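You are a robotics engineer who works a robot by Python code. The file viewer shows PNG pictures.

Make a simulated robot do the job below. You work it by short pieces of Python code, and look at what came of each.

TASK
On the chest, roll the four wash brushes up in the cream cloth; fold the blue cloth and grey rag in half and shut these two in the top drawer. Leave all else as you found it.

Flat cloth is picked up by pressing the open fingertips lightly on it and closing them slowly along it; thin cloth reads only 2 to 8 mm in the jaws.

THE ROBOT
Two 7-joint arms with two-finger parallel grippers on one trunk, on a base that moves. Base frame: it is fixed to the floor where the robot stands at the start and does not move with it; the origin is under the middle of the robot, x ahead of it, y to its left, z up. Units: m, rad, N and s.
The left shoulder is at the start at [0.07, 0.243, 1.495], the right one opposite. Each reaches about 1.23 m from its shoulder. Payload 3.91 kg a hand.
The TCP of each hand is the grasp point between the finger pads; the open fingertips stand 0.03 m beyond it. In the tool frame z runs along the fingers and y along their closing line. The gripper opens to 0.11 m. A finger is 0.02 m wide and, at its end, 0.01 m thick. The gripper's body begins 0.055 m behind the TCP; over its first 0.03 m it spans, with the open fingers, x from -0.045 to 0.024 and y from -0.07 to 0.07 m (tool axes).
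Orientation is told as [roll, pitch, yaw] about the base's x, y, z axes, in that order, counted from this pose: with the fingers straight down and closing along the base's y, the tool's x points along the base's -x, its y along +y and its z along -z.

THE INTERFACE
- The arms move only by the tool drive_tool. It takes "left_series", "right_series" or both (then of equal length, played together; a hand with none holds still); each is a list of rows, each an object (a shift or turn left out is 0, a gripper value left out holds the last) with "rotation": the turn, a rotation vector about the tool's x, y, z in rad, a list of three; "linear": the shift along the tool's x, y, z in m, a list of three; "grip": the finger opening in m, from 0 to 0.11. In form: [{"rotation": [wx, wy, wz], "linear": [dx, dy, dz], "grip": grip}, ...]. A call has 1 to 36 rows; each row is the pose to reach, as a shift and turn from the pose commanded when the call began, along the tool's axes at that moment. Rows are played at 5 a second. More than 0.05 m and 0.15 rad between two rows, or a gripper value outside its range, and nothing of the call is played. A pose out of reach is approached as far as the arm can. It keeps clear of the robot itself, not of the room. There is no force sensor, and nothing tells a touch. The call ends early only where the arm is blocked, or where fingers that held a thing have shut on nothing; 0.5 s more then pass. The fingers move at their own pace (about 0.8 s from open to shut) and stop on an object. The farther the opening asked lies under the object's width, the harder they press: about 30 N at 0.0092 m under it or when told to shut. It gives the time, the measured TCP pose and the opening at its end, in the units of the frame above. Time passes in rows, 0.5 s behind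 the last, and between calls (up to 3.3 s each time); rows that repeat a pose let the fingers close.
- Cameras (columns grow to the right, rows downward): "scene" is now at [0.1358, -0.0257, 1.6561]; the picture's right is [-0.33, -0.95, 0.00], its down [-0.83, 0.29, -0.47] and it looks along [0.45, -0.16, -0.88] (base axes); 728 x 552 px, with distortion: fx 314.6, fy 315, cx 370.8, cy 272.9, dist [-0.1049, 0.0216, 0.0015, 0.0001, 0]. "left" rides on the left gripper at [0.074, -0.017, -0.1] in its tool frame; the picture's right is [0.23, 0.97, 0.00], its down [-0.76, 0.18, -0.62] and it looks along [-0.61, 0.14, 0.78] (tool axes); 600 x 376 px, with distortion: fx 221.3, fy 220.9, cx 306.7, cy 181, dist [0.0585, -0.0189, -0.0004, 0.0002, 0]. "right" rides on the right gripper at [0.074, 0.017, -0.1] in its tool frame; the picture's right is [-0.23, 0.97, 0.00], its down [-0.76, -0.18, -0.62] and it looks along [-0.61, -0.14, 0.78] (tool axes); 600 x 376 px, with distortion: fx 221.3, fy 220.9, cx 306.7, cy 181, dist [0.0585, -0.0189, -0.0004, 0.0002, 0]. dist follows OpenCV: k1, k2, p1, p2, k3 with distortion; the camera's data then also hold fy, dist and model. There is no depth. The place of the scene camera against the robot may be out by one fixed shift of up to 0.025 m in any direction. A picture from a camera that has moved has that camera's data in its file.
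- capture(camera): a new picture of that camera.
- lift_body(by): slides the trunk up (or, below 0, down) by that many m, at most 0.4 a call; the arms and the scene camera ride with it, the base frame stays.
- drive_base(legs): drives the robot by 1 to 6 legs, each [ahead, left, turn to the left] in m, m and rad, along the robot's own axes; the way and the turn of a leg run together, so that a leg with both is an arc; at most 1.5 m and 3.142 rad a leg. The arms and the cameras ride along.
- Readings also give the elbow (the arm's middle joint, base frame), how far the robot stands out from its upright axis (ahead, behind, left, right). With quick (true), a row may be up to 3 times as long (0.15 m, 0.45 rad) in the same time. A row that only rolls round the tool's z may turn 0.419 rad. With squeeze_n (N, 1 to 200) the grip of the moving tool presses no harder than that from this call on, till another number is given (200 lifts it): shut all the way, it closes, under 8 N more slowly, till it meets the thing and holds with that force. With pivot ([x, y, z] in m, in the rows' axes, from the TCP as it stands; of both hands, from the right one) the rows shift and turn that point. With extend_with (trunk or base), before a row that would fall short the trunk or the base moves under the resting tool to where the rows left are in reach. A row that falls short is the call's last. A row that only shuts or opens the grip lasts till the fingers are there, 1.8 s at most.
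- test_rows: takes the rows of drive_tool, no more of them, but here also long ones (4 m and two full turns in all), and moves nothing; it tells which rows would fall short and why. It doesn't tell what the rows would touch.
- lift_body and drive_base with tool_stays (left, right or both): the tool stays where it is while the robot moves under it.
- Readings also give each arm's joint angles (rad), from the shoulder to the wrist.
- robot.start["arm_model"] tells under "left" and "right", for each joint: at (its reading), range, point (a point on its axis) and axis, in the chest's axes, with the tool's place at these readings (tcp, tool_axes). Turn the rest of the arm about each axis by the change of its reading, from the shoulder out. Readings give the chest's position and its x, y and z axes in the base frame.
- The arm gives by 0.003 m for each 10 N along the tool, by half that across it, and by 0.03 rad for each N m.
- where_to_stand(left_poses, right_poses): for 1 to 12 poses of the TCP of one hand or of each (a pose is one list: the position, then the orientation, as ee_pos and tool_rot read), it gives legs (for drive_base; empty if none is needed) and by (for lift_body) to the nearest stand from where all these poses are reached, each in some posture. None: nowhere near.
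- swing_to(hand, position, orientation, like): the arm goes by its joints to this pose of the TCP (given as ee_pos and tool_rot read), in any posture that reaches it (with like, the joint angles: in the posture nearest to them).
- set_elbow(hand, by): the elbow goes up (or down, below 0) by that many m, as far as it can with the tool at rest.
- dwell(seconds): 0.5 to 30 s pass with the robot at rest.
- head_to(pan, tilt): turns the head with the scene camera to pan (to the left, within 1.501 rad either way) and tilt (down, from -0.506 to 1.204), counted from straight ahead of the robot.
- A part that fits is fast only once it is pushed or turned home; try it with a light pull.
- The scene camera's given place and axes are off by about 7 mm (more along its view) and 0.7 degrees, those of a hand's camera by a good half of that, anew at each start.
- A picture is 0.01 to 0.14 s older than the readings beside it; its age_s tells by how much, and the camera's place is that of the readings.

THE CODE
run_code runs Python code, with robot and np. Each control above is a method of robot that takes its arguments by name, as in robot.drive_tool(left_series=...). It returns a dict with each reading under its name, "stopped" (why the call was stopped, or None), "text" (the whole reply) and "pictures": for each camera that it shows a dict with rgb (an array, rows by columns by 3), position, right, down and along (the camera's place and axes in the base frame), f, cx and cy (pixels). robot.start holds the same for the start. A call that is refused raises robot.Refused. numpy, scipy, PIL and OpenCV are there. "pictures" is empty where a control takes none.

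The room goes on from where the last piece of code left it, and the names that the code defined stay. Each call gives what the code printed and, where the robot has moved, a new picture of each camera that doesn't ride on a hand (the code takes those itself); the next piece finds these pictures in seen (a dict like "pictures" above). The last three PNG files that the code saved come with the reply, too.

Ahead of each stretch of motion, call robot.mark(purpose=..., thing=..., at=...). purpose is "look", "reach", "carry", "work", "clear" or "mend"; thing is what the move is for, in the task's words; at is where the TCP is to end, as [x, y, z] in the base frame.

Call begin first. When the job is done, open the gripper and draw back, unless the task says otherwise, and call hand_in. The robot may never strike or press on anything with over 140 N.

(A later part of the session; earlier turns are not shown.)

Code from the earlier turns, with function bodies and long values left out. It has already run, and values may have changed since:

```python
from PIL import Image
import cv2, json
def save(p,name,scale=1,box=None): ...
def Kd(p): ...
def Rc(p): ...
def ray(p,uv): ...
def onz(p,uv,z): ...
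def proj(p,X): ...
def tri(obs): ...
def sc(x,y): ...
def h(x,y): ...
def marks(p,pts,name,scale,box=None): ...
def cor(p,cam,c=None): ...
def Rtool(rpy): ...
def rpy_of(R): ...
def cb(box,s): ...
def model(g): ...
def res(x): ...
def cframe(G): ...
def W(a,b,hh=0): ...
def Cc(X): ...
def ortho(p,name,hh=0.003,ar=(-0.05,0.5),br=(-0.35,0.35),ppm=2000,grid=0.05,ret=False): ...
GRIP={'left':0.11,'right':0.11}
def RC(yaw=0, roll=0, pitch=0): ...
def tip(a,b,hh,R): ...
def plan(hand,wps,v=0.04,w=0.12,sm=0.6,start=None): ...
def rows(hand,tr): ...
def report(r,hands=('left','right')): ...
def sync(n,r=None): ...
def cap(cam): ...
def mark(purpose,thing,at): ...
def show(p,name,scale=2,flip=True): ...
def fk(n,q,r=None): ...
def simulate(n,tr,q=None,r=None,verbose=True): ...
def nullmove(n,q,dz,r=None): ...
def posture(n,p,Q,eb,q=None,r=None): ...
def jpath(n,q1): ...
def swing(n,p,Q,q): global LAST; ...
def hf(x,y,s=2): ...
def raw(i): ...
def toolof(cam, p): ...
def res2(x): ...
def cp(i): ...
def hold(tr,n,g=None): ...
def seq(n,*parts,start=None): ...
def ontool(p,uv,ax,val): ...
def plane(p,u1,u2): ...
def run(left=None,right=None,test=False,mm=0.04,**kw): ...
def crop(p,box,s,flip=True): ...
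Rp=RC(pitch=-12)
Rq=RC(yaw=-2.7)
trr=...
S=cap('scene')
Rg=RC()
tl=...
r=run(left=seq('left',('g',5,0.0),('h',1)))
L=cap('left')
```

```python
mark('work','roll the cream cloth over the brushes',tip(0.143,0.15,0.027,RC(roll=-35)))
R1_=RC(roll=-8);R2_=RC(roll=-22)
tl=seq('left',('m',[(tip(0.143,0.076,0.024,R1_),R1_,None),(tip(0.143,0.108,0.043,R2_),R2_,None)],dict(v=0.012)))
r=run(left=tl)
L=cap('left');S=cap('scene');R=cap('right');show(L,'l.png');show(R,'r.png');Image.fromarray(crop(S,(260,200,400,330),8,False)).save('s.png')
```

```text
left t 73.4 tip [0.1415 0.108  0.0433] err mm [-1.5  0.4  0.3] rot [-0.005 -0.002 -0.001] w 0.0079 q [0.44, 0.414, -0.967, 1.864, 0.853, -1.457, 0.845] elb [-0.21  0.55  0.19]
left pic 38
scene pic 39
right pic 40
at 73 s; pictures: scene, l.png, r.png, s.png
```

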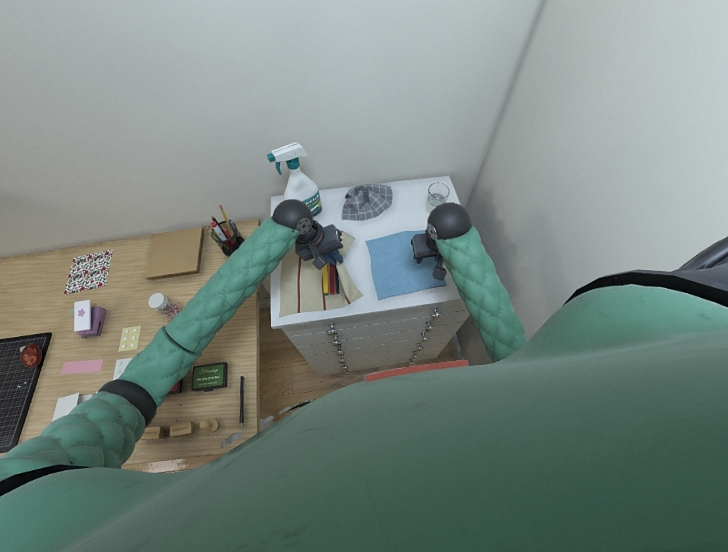

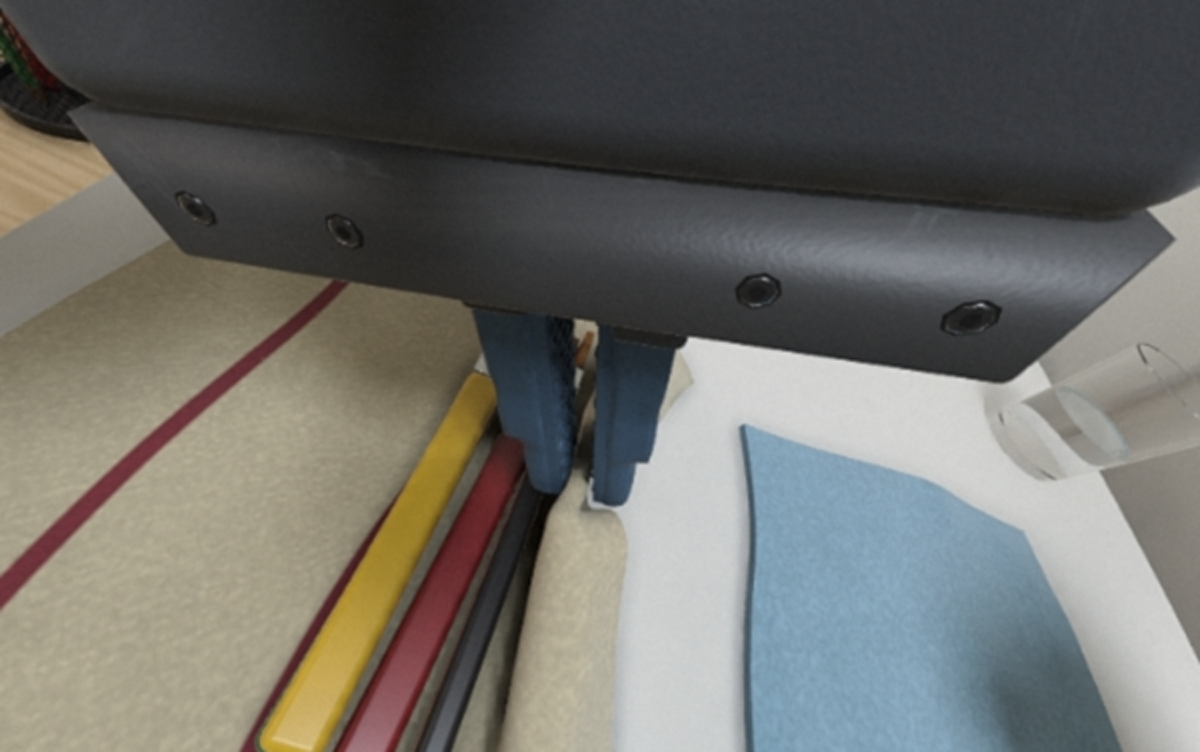

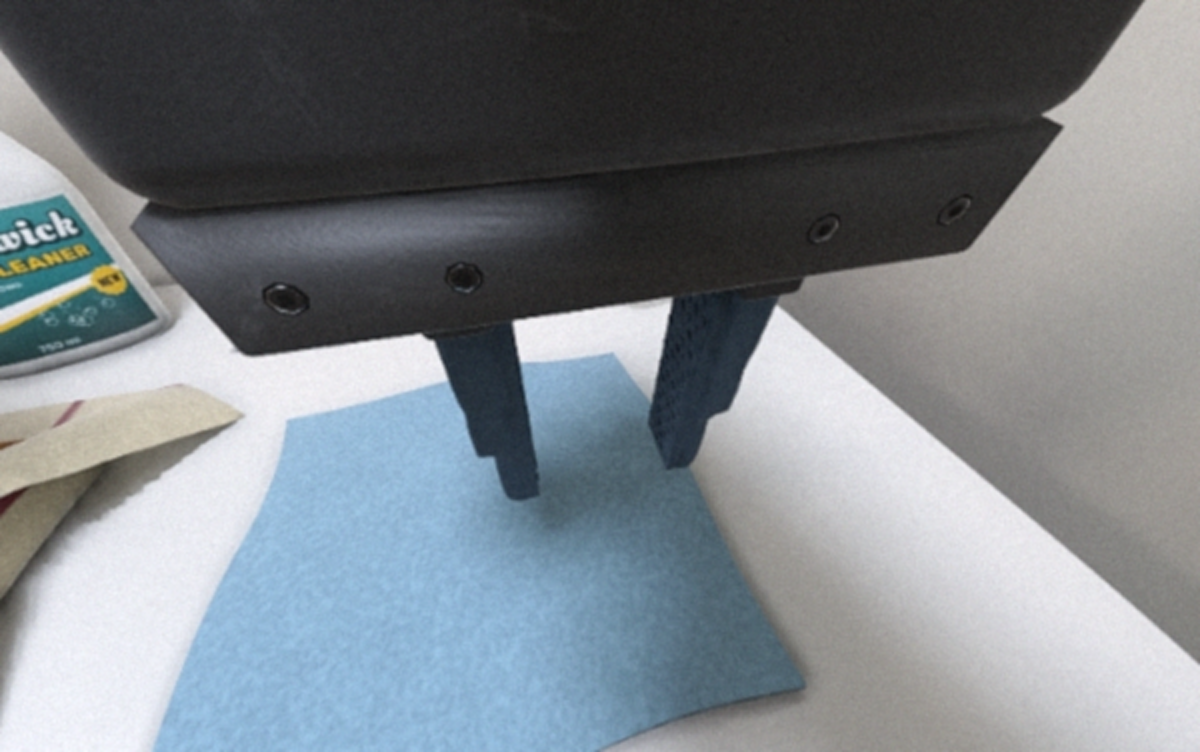

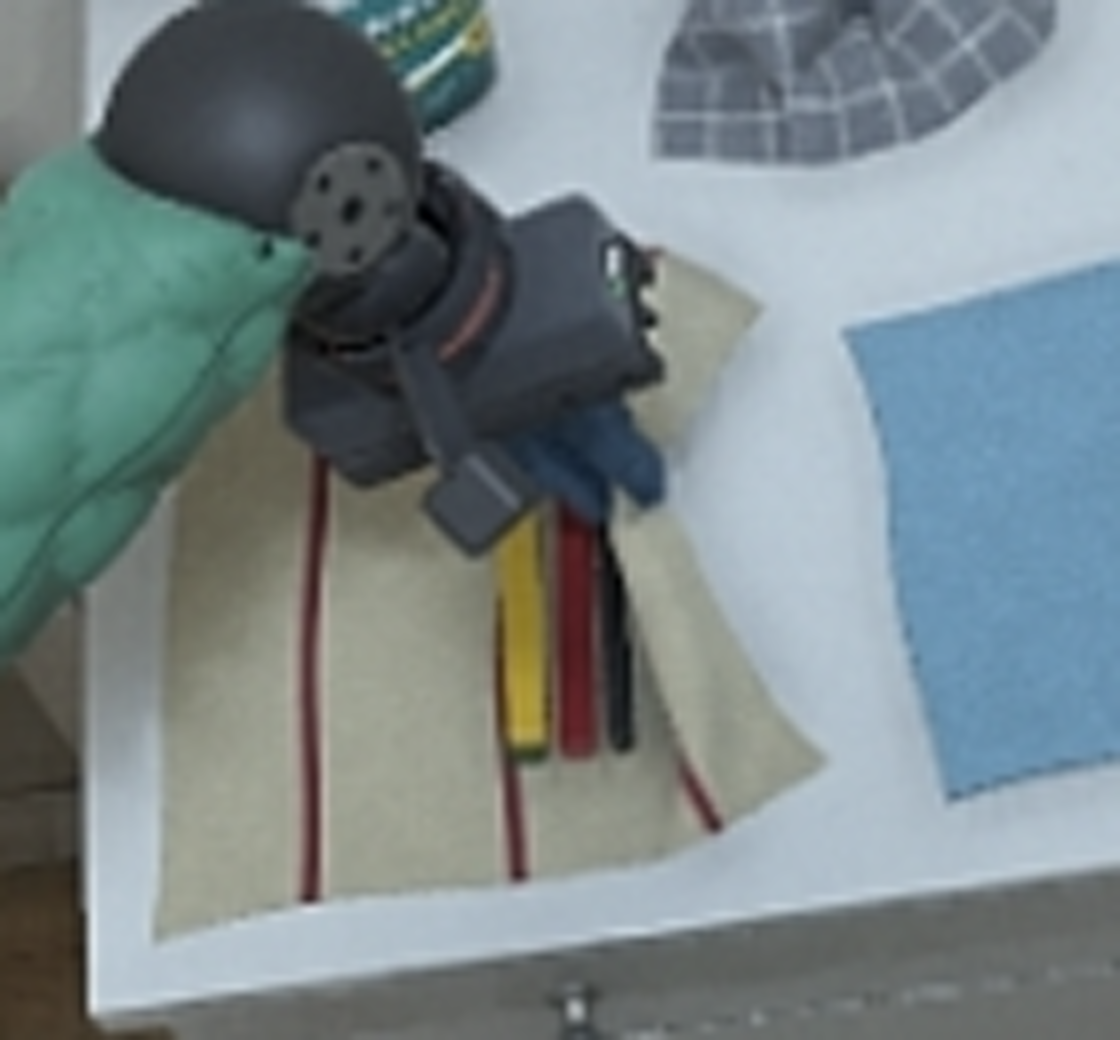

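```python
mark('mend','edge of the cream cloth',tip(0.143,0.069,0.009,Rg))
tl=seq('left',('m',[(tip(0.143,0.078,0.026,R1_),R1_,None),(tip(0.143,0.069,0.010,Rg),Rg,None)],dict(v=0.018)),('h',1,0.032))
r=run(left=tl)
Rf=RC(pitch=-3);Rn=RC(pitch=-10)
tl=seq('left',('m',[(tip(0.15,0.068,0.035,Rg),Rg,None,1.5),(tip(0.238,0.06,0.035,Rf),Rf,None)]))
trr=seq('right',('h',2),('m',[(tip(0.045,0.06,0.04,RC(pitch=-14)),RC(pitch=-14),0.032)]))
simulate('left',tl);simulate('right',trr)
mark('reach','edge of the cream cloth',tip(0.238,0.06,0.004,Rf))
r=run(left=tl,right=trr)
L=cap('left');S=cap('scene');R=cap('right');show(L,'l.png')
ortho(L,'o.png',0.004,(0.14,0.34),(-0.02,0.24),4000,0.02);ortho(R,'o2.png',0.004,(-0.04,0.2),(-0.02,0.24),4000,0.02)
```

```text
left t 75.1 tip [0.1417 0.0683 0.0103] err mm [-1.4 -0.4  0.3] rot [-0.004 -0.002 -0.003] w 0.0319 q [0.536, 0.271, -1.159, 1.756, 0.597, -1.71, 1.002] elb [-0.15  0.48  0.19]
left sim end q [ 0.64  0.19 -1.12  1.58  0.62 -1.67  0.92] elbow [-0.092  0.445  0.22 ] min b 0.445 min h 0.196 max err 0.0001 margin [1.71 0.59 1.42 0.77 2.24 0.28 2.01]
right sim end q [-0.25  0.03 -0.37  2.19 -0.19 -1.73  0.49] elbow [-0.421 -0.182  0.106] min b -0.285 min h 0.106 max err 0.0001 margin [0.9  0.43 2.19 0.27 2.67 0.23 2.51]
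left t 77.9 tip [0.2367 0.0598 0.0358] err mm [-1.2  0.2  0.8] rot [-0.003  0.002 -0.002] w 0.0319 q [0.641, 0.194, -1.126, 1.602, 0.616, -1.677, 0.932] elb [-0.09  0.45  0.22]
right t 77.9 tip [0.0453 0.0604 0.0403] err mm [0.3 0.3 0.3] rot [ 0.002 -0.002 -0.001] w 0.031 q [-0.265, 0.028, -0.372, 2.206, -0.197, -1.726, 0.489] elb [-0.43 -0.18  0.11]
left pic 41
scene pic 42
right pic 43
at 78 s; pictures: scene, l.png, o.png, o2.png
```

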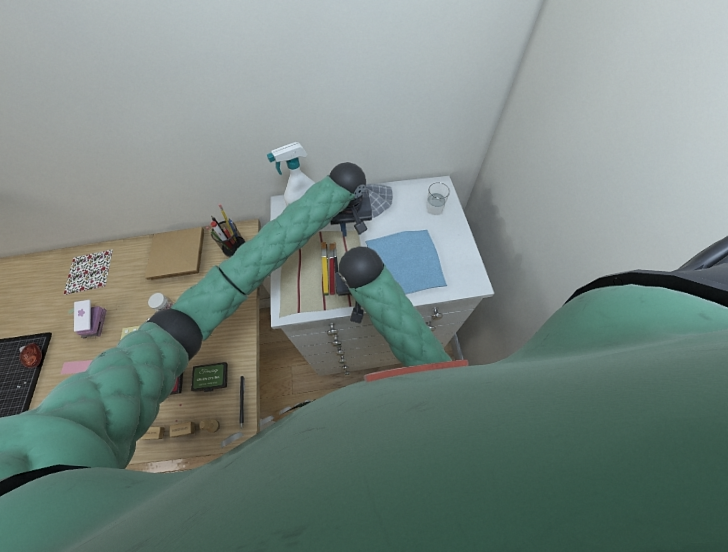

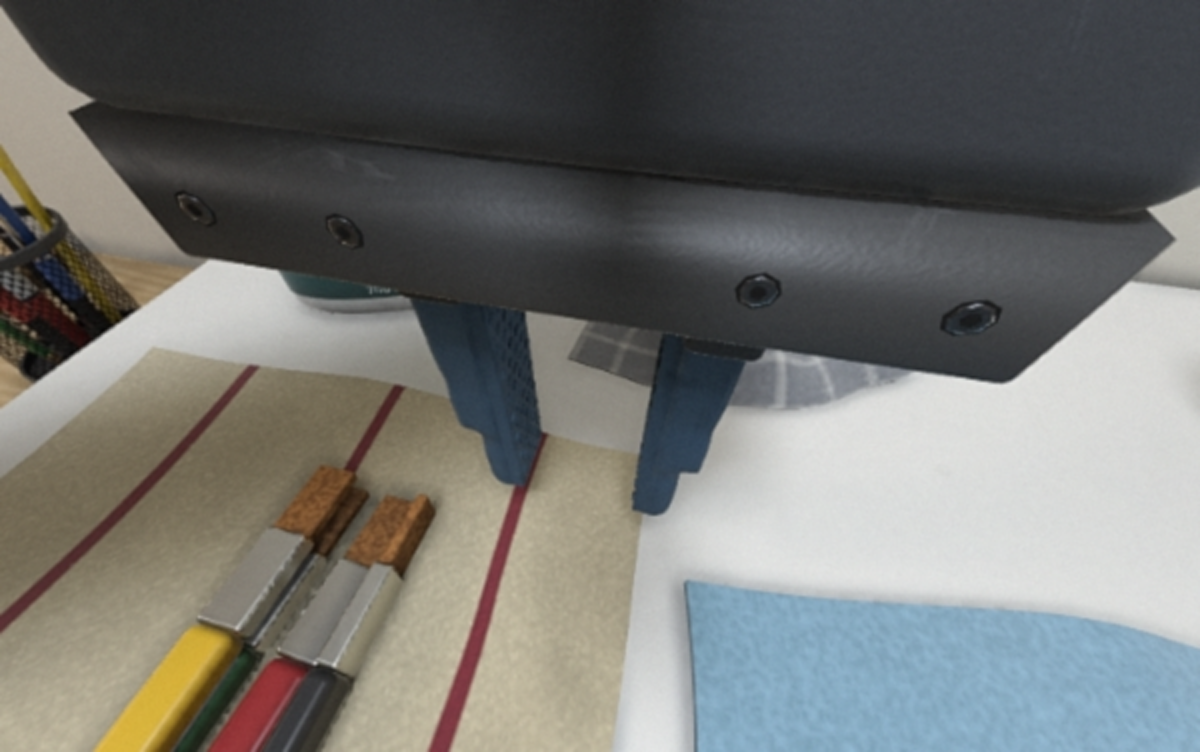

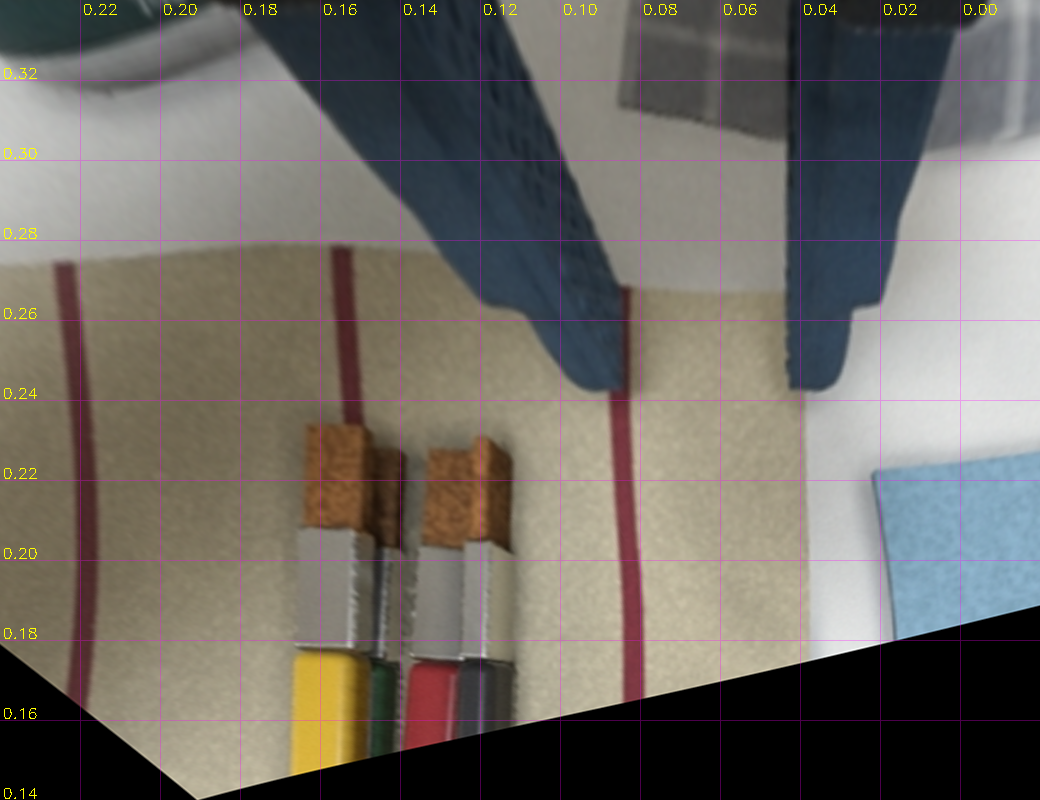

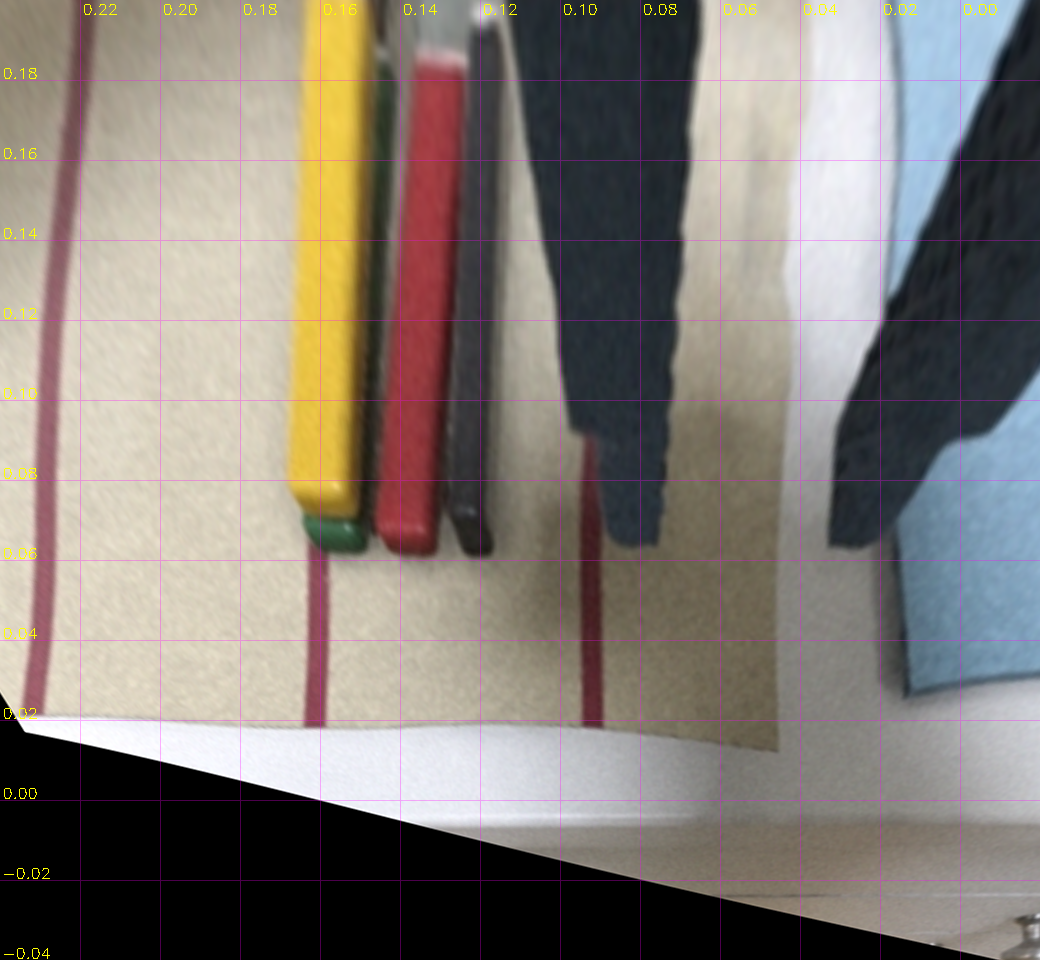

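```python
sync('left');sync('right')
Rf=RC(pitch=-2);Rn=RC(pitch=-3)
AF,AN=0.228,0.058
def pinch(n,a,b,R,hh,g0,db=0.004,da=0,nc=4,v=0.015):
    tr=seq(n,('m',[(tip(a,b,hh+0.012,R),R,g0),(tip(a,b,hh,R),R,g0,1.5)],dict(v=v)))
    return tr,[(tip(a+da*(i+1)/nc,b+db*(i+1)/nc,hh,R),R,g0*(1-(i+1)/nc)) for i in range(nc)]
a1,c1=pinch('left',AF,0.0575,Rf,0.0033,0.032);a2,c2=pinch('right',AN,0.064,Rn,0.0036,0.032)
N=max(len(a1),len(a2))
r=run(left=hold(a1,N-len(a1))+hold(c1,1),right=hold(a2,N-len(a2))+hold(c2,1))
L=cap('left');R=cap('right');show(L,'l.png');show(R,'r.png')
```

```text
left t 80.0 tip [0.2279 0.0608 0.0055] err mm [-0.3 -0.5  2.2] rot [-0.005 -0.002 -0.002] w 0.002 q [0.614, 0.195, -1.134, 1.571, 0.602, -1.641, 0.92] elb [-0.1   0.45  0.21]
right t 80.0 tip [0.0587 0.0674 0.0055] err mm [ 0.5 -0.6  1.9] rot [-0.005 -0.003 -0.002] w 0.0022 q [-0.19, -0.016, -0.314, 2.079, -0.108, -1.847, 0.456] elb [-0.39 -0.15  0.1 ]
left pic 44
right pic 45
at 80 s; pictures: scene, l.png, r.png
```

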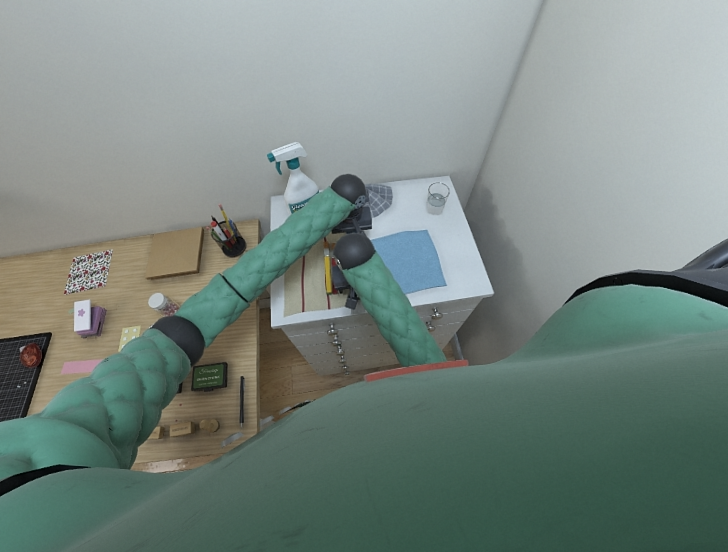

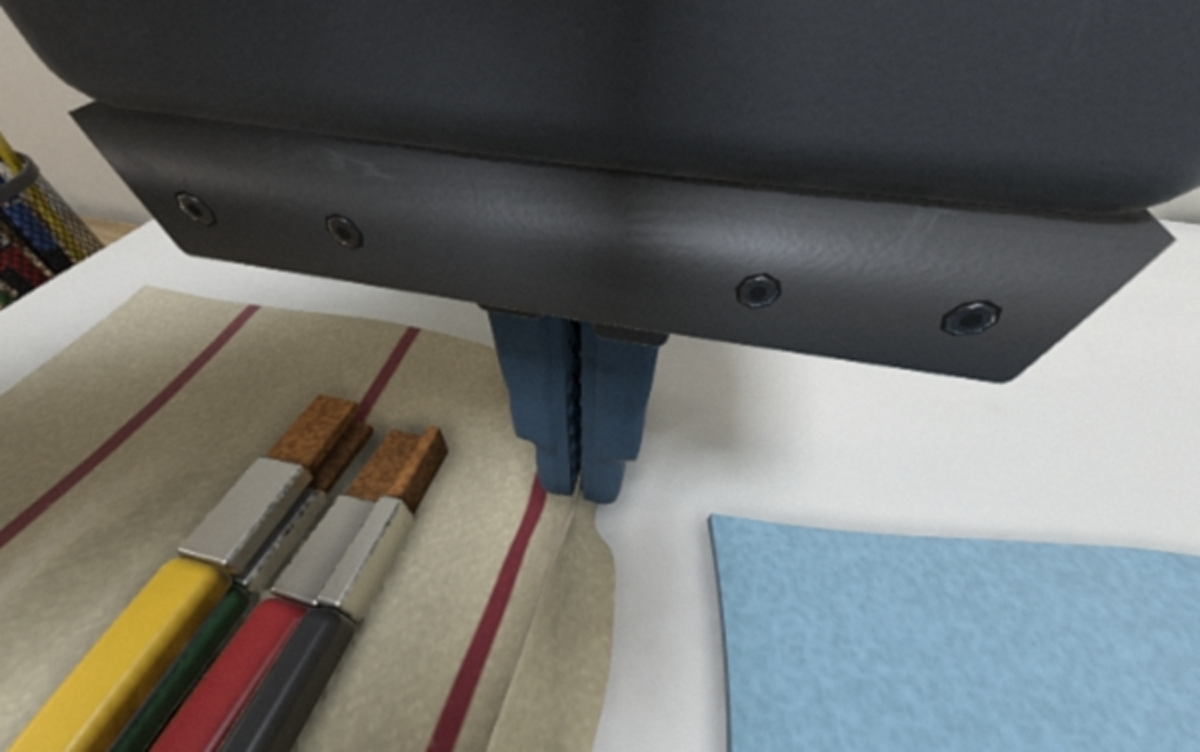

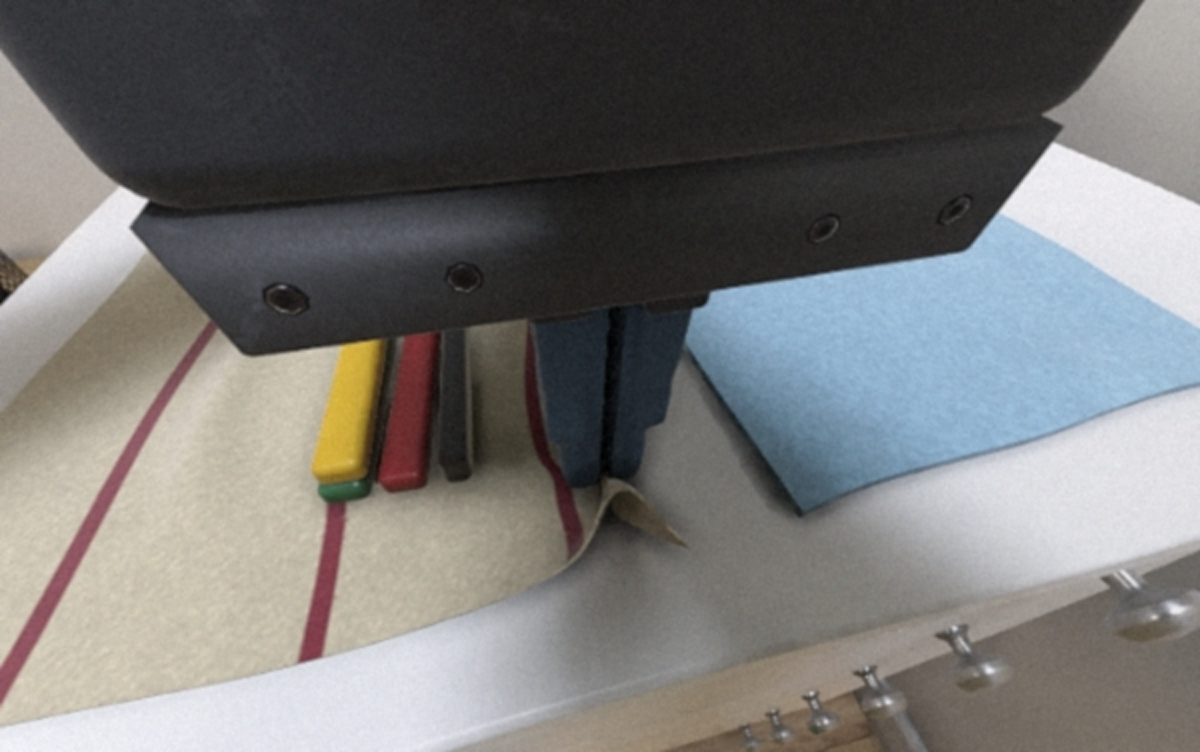

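```python
def flap(n,a,r0,pitches):
    W_=[]
    for (db,hh,ro),pi in zip([(-0.032,0.027,-6),(-0.006,0.044,-16),(0.022,0.036,-26),(0.036,0.027,-30)],pitches):
        R=RC(roll=ro,pitch=pi);W_.append((tip(a,r0+db,hh,R),R,None,2))
    return seq(n,('m',W_,dict(v=0.015)))
tl=flap('left',AF,0.101,[-3,-4,-5,-5]);trr=flap('right',AN,0.107,[-7,-12,-15,-16])
simulate('left',tl);simulate('right',trr)
mark('work','roll the cream cloth over the brushes',tl[-1][0])
r=run(left=tl,right=trr)
L=cap('left');R=cap('right');S=cap('scene');show(L,'l.png');show(R,'r.png');Image.fromarray(crop(S,(260,200,400,330),8,False)).save('s.png')
```

```text
left sim end q [ 0.46  0.39 -0.87  1.67  0.96 -1.29  0.66] elbow [-0.197  0.538  0.192] min b 0.454 min h 0.192 max err 0.0 margin [1.61 0.61 1.46 0.82 1.9  0.39 2.1 ]
right sim end q [-0.04 -0.02 -0.69  1.88 -0.66 -2.01  0.56] elbow [-0.319 -0.123  0.098] min b -0.152 min h 0.097 max err 0.0002 margin [0.98 0.38 1.87 0.43 2.21 0.   2.44]
right sim end q [-0.04 -0.02 -0.69  1.88 -0.66 -2.01  0.56] elbow [-0.319 -0.123  0.098] min b -0.152 min h 0.097 max err 0.0002 margin [0.98 0.38 1.87 0.43 2.21 0.   2.44]
Traceback (most recent call last):
  File "code41", line 10, in <module>
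    r=run(left=tl,right=trr)
  File "code26", line 8, in run
    simulate(n,t);raise RuntimeError('guard: not run')
                  ^^^^^^^^^^^^^^^^^^^^^^^^^^^^^^^^^^^^
RuntimeError: guard: not run
at 80 s; pictures: none, as the robot has not moved
```

```python
def flap(n,a,r0,pitches,rolls):
    W_=[]
    for (db,hh),pi,ro in zip([(-0.032,0.027),(-0.006,0.044),(0.022,0.036),(0.036,0.027)],pitches,rolls):
        R=RC(roll=ro,pitch=pi);W_.append((tip(a,r0+db,hh,R),R,None,2))
    return seq(n,('m',W_,dict(v=0.015)))
tl=flap('left',AF,0.101,[-3,-4,-5,-5],[-6,-15,-23,-27]);trr=flap('right',AN,0.107,[-8,-14,-17,-18],[-4,-11,-18,-22])
simulate('right',trr)
r=run(left=tl,right=trr)
L=cap('left');R=cap('right');S=cap('scene');show(L,'l.png');show(R,'r.png');Image.fromarray(crop(S,(260,200,400,330),8,False)).save('s.png')
```

```text
right sim end q [-0.09 -0.02 -0.65  1.95 -0.59 -1.89  0.57] elbow [-0.345 -0.129  0.098] min b -0.153 min h 0.098 max err 0.0002 margin [0.97 0.38 1.92 0.42 2.27 0.11 2.43]
left t 82.8 tip [0.2279 0.1377 0.0271] err mm [0.  0.7 0.1] rot [ 0.001 -0.002 -0.001] w 0.002 q [0.476, 0.394, -0.904, 1.703, 0.908, -1.319, 0.705] elb [-0.19  0.54  0.19]
right t 82.8 tip [0.0581 0.1439 0.0266] err mm [ 0.2  0.8 -0.4] rot [ 0.002 -0.001  0.003] w 0.0022 q [-0.155, -0.099, -0.579, 1.969, -0.686, -1.829, 0.482] elb [-0.39 -0.1   0.1 ]
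left pic 46
right pic 47
scene pic 48
at 83 s; pictures: scene, l.png, r.png, s.png
```

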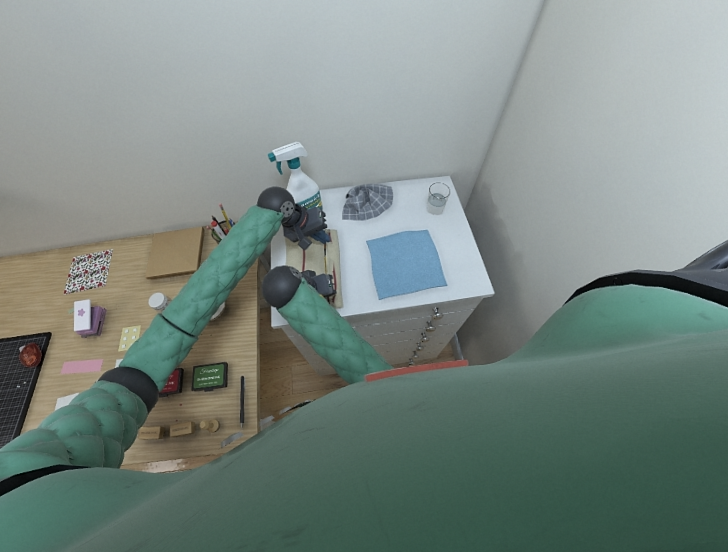

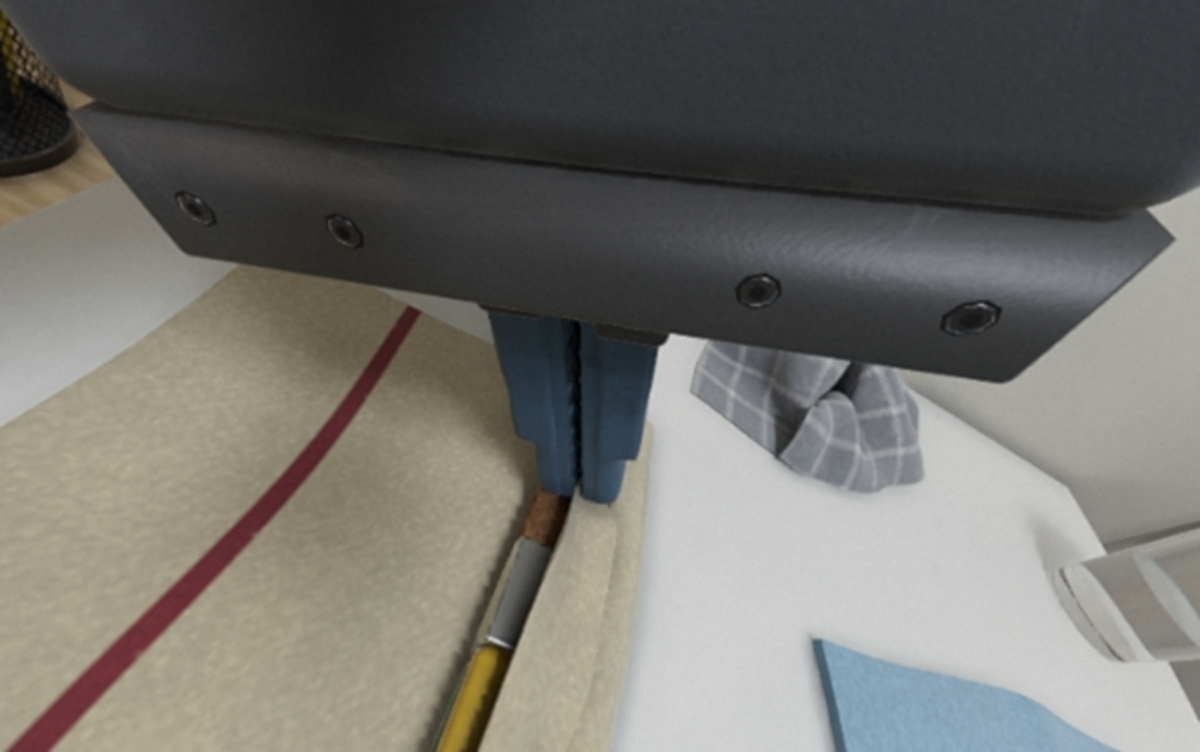

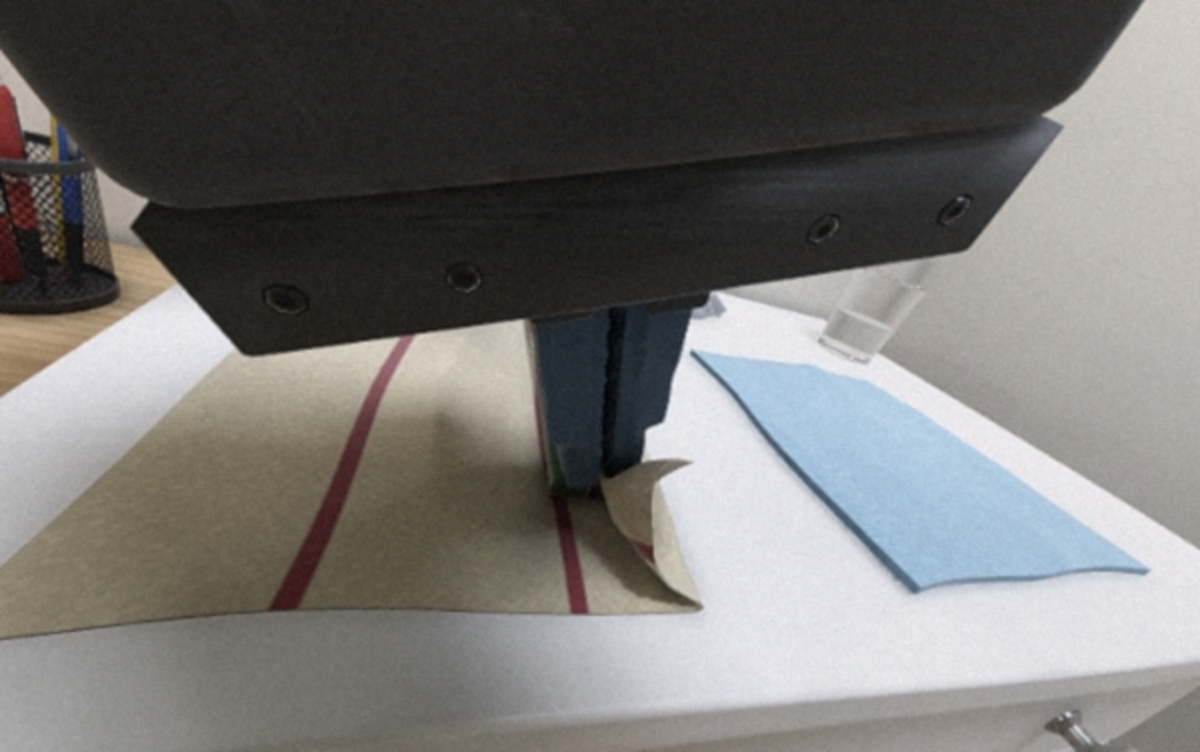

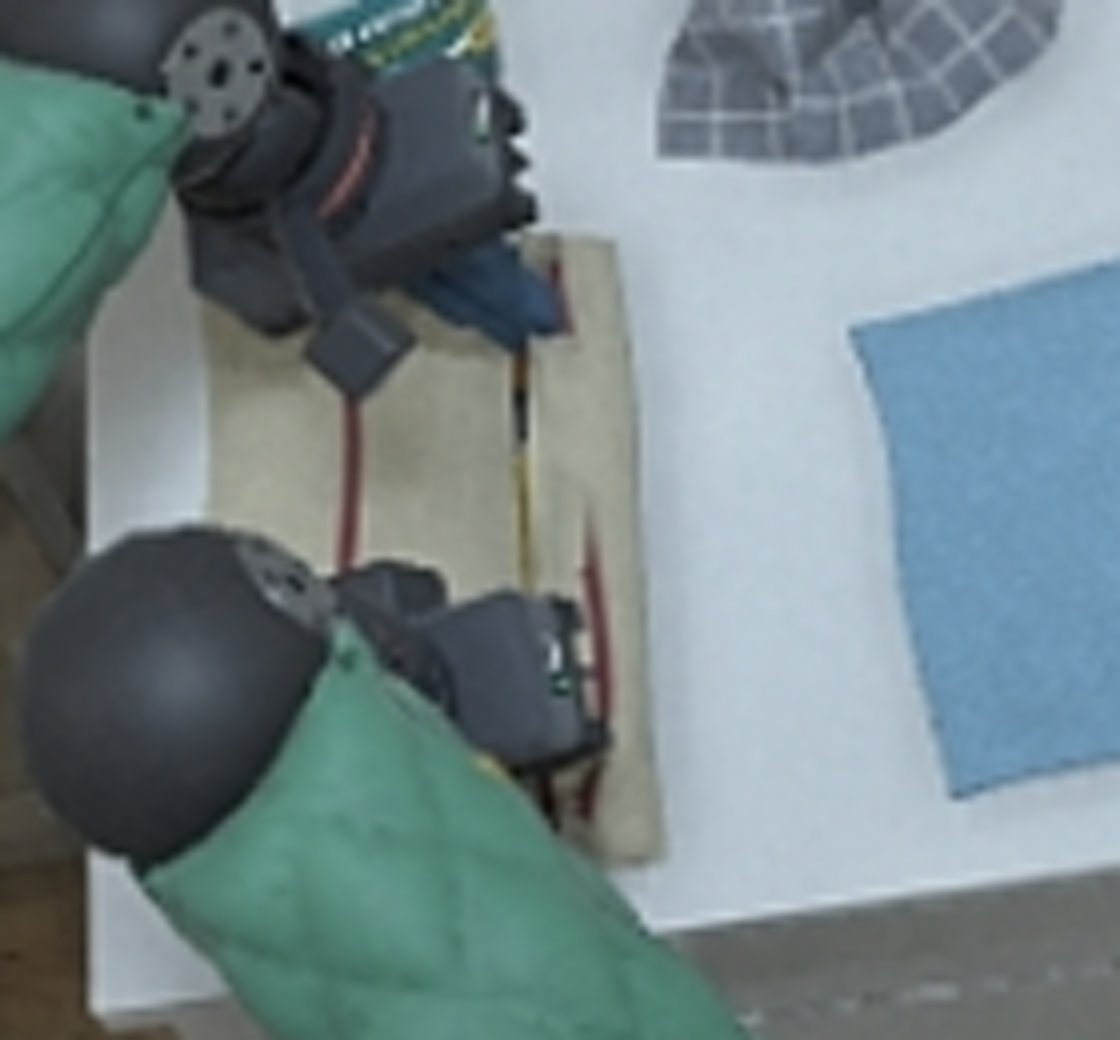

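```python
Ra=RC(roll=-27,pitch=-5);Rb=RC(roll=-22,pitch=-18)
tl=seq('left',('m',[(tip(AF,0.149,0.0255,Ra),Ra,None,2)],dict(sm=0)),('h',1))
trr=seq('right',('m',[(tip(AN,0.155,0.0255,Rb),Rb,None,2)],dict(sm=0)),('h',1))
Rc_=RC(roll=-15,pitch=-5)
tl+=seq('left',('m',[(tip(AF,0.149,0.032,Ra),Ra,0.035,2),(tip(AF,0.145,0.055,Rc_),Rc_,0.06,2)]),start=tl[-1])
r=run(left=tl,right=trr)
L=cap('left');R=cap('right');S=cap('scene');show(L,'l.png');show(R,'r.png');Image.fromarray(crop(S,(260,200,400,330),8,False)).save('s.png')
```

```text
left t 85.5 tip [0.228  0.1451 0.0548] err mm [ 0.   0.2 -0.2] rot [-0.001 -0.001 -0.   ] w 0.0601 q [0.552, 0.384, -0.972, 1.754, 0.782, -1.492, 0.82] elb [-0.16  0.54  0.21]
right t 85.5 tip [0.0587 0.1548 0.0251] err mm [ 0.6 -0.5 -0.4] rot [ 0.004 -0.001  0.002] w 0.0022 q [-0.134, -0.091, -0.606, 1.95, -0.67, -1.845, 0.513] elb [-0.37 -0.1   0.1 ]
left pic 49
right pic 50
scene pic 51
at 86 s; pictures: scene, l.png, r.png, s.png
```

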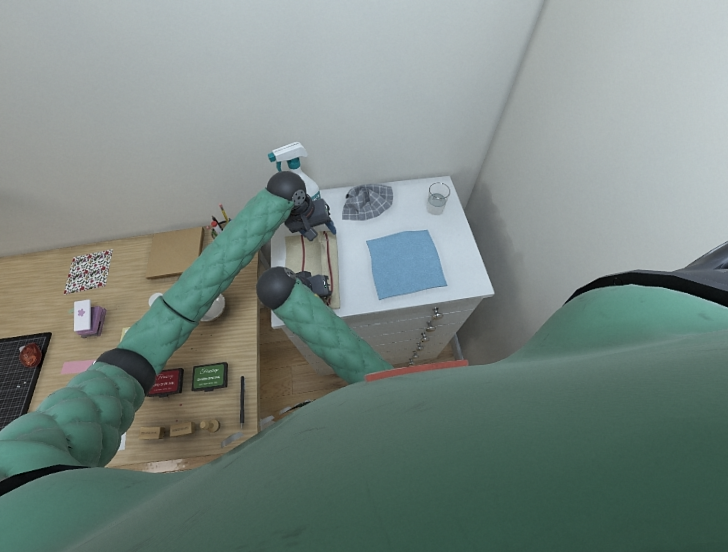

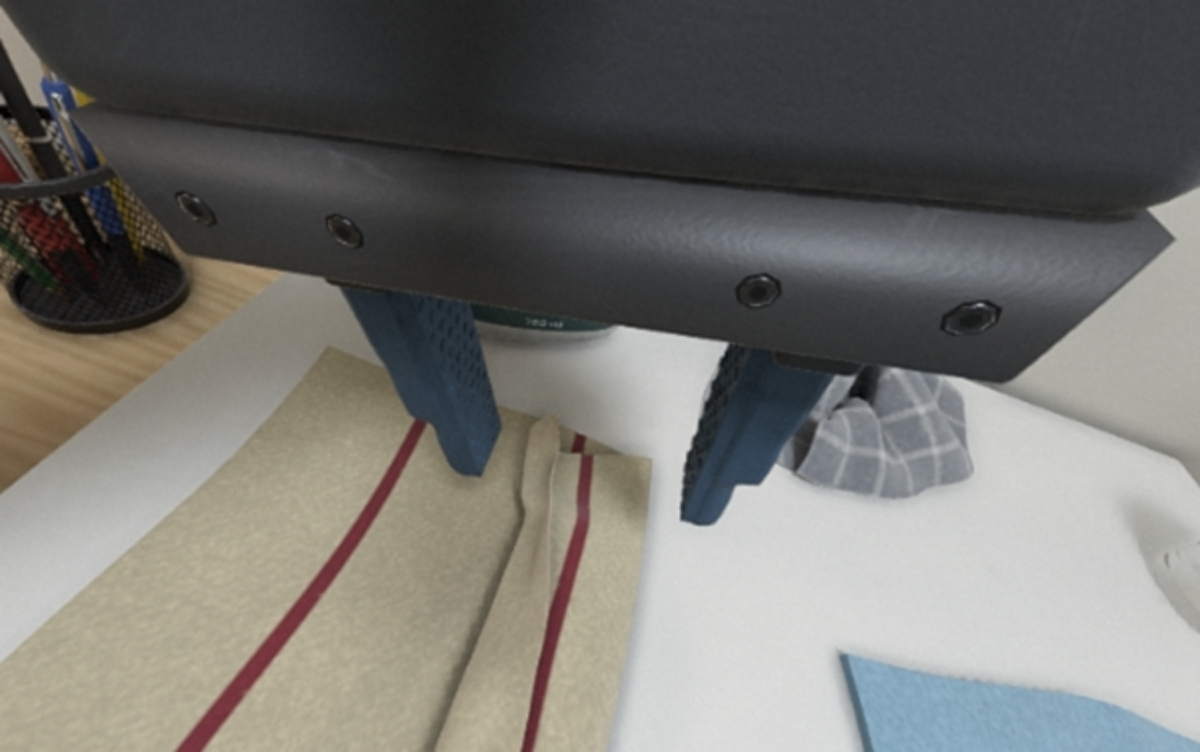

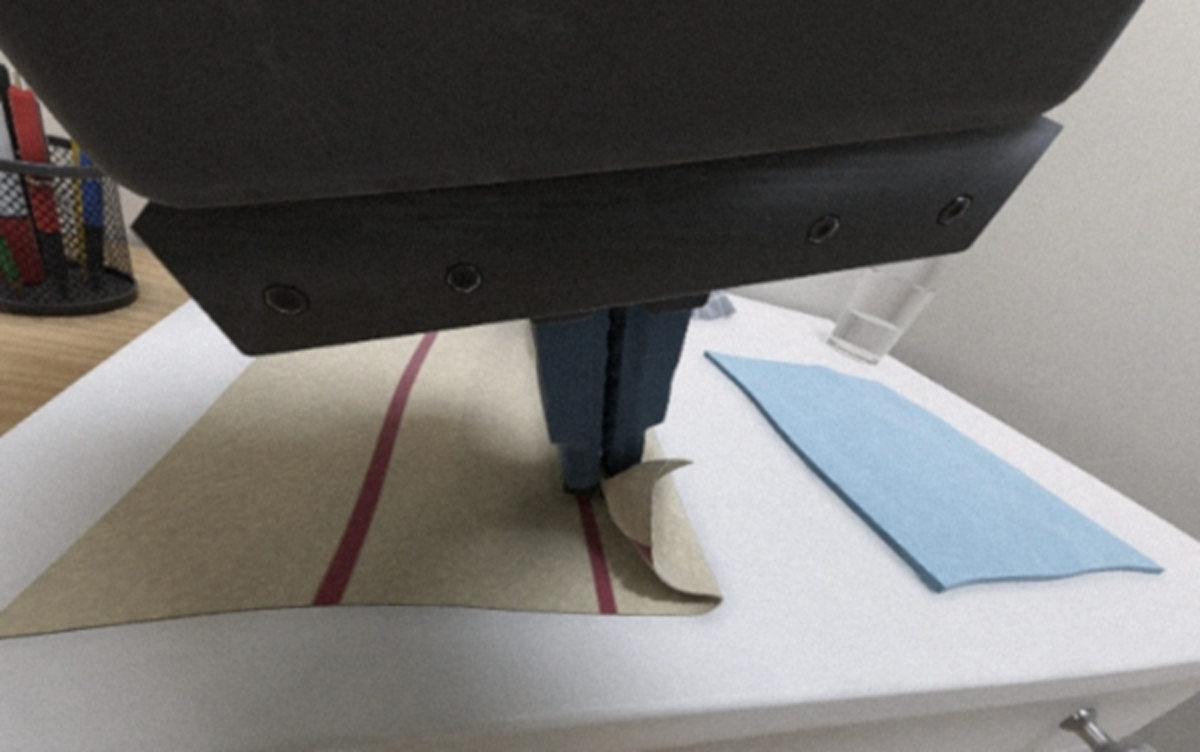

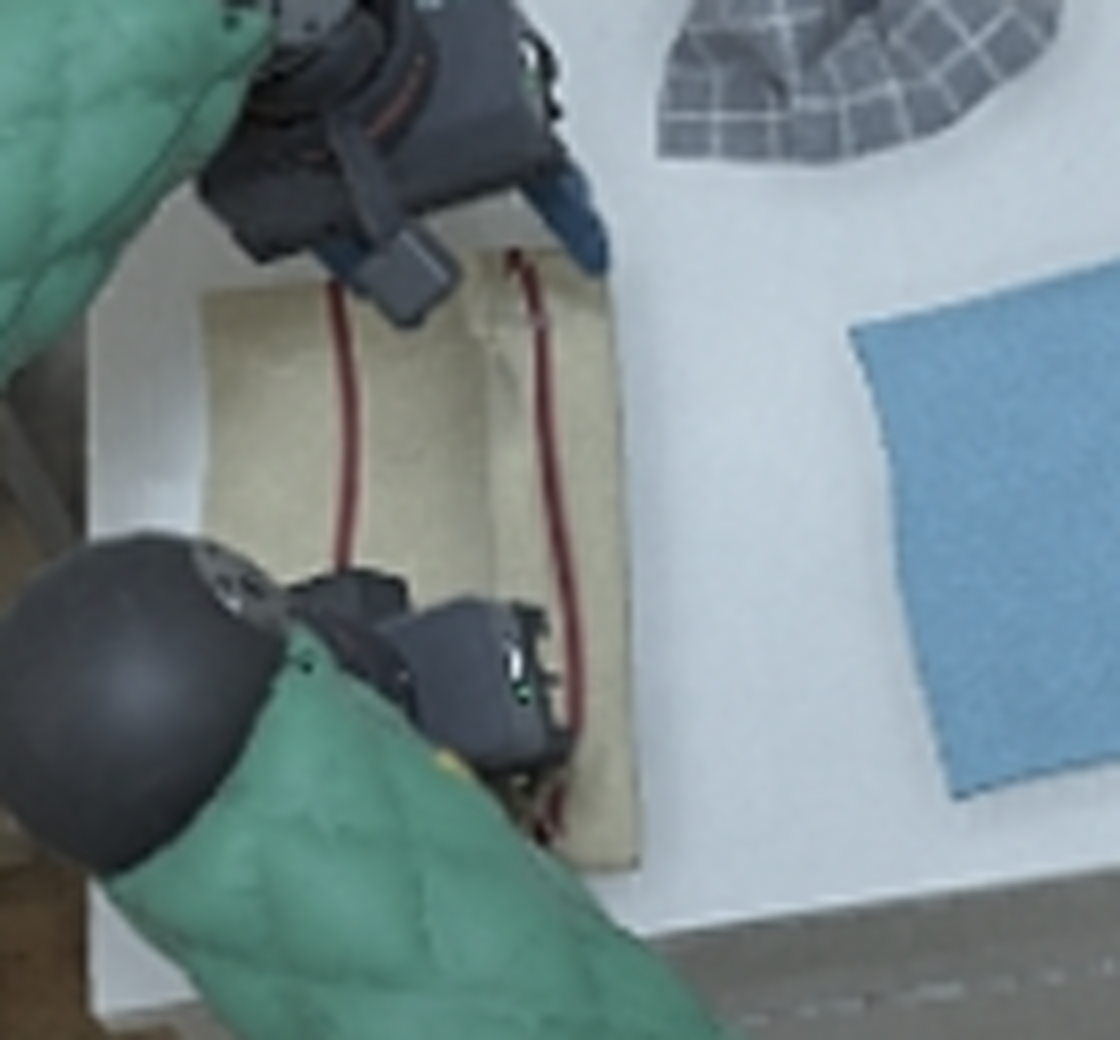

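```python
ortho(cp(49),'o.png',0.022,(0.12,0.32),(0.06,0.28),5000,0.02)
ortho(cp(51),'o2.png',0.02,(0.0,0.3),(0.06,0.3),3500,0.02)
Image.fromarray(np.hstack([crop(raw(49),(200,190,350,376),5),cv2.resize(crop(raw(50),(260,200,380,320),5),(930,930))])).save('l.png')
```

```text
at 86 s; pictures: o.png, o2.png, l.png
```

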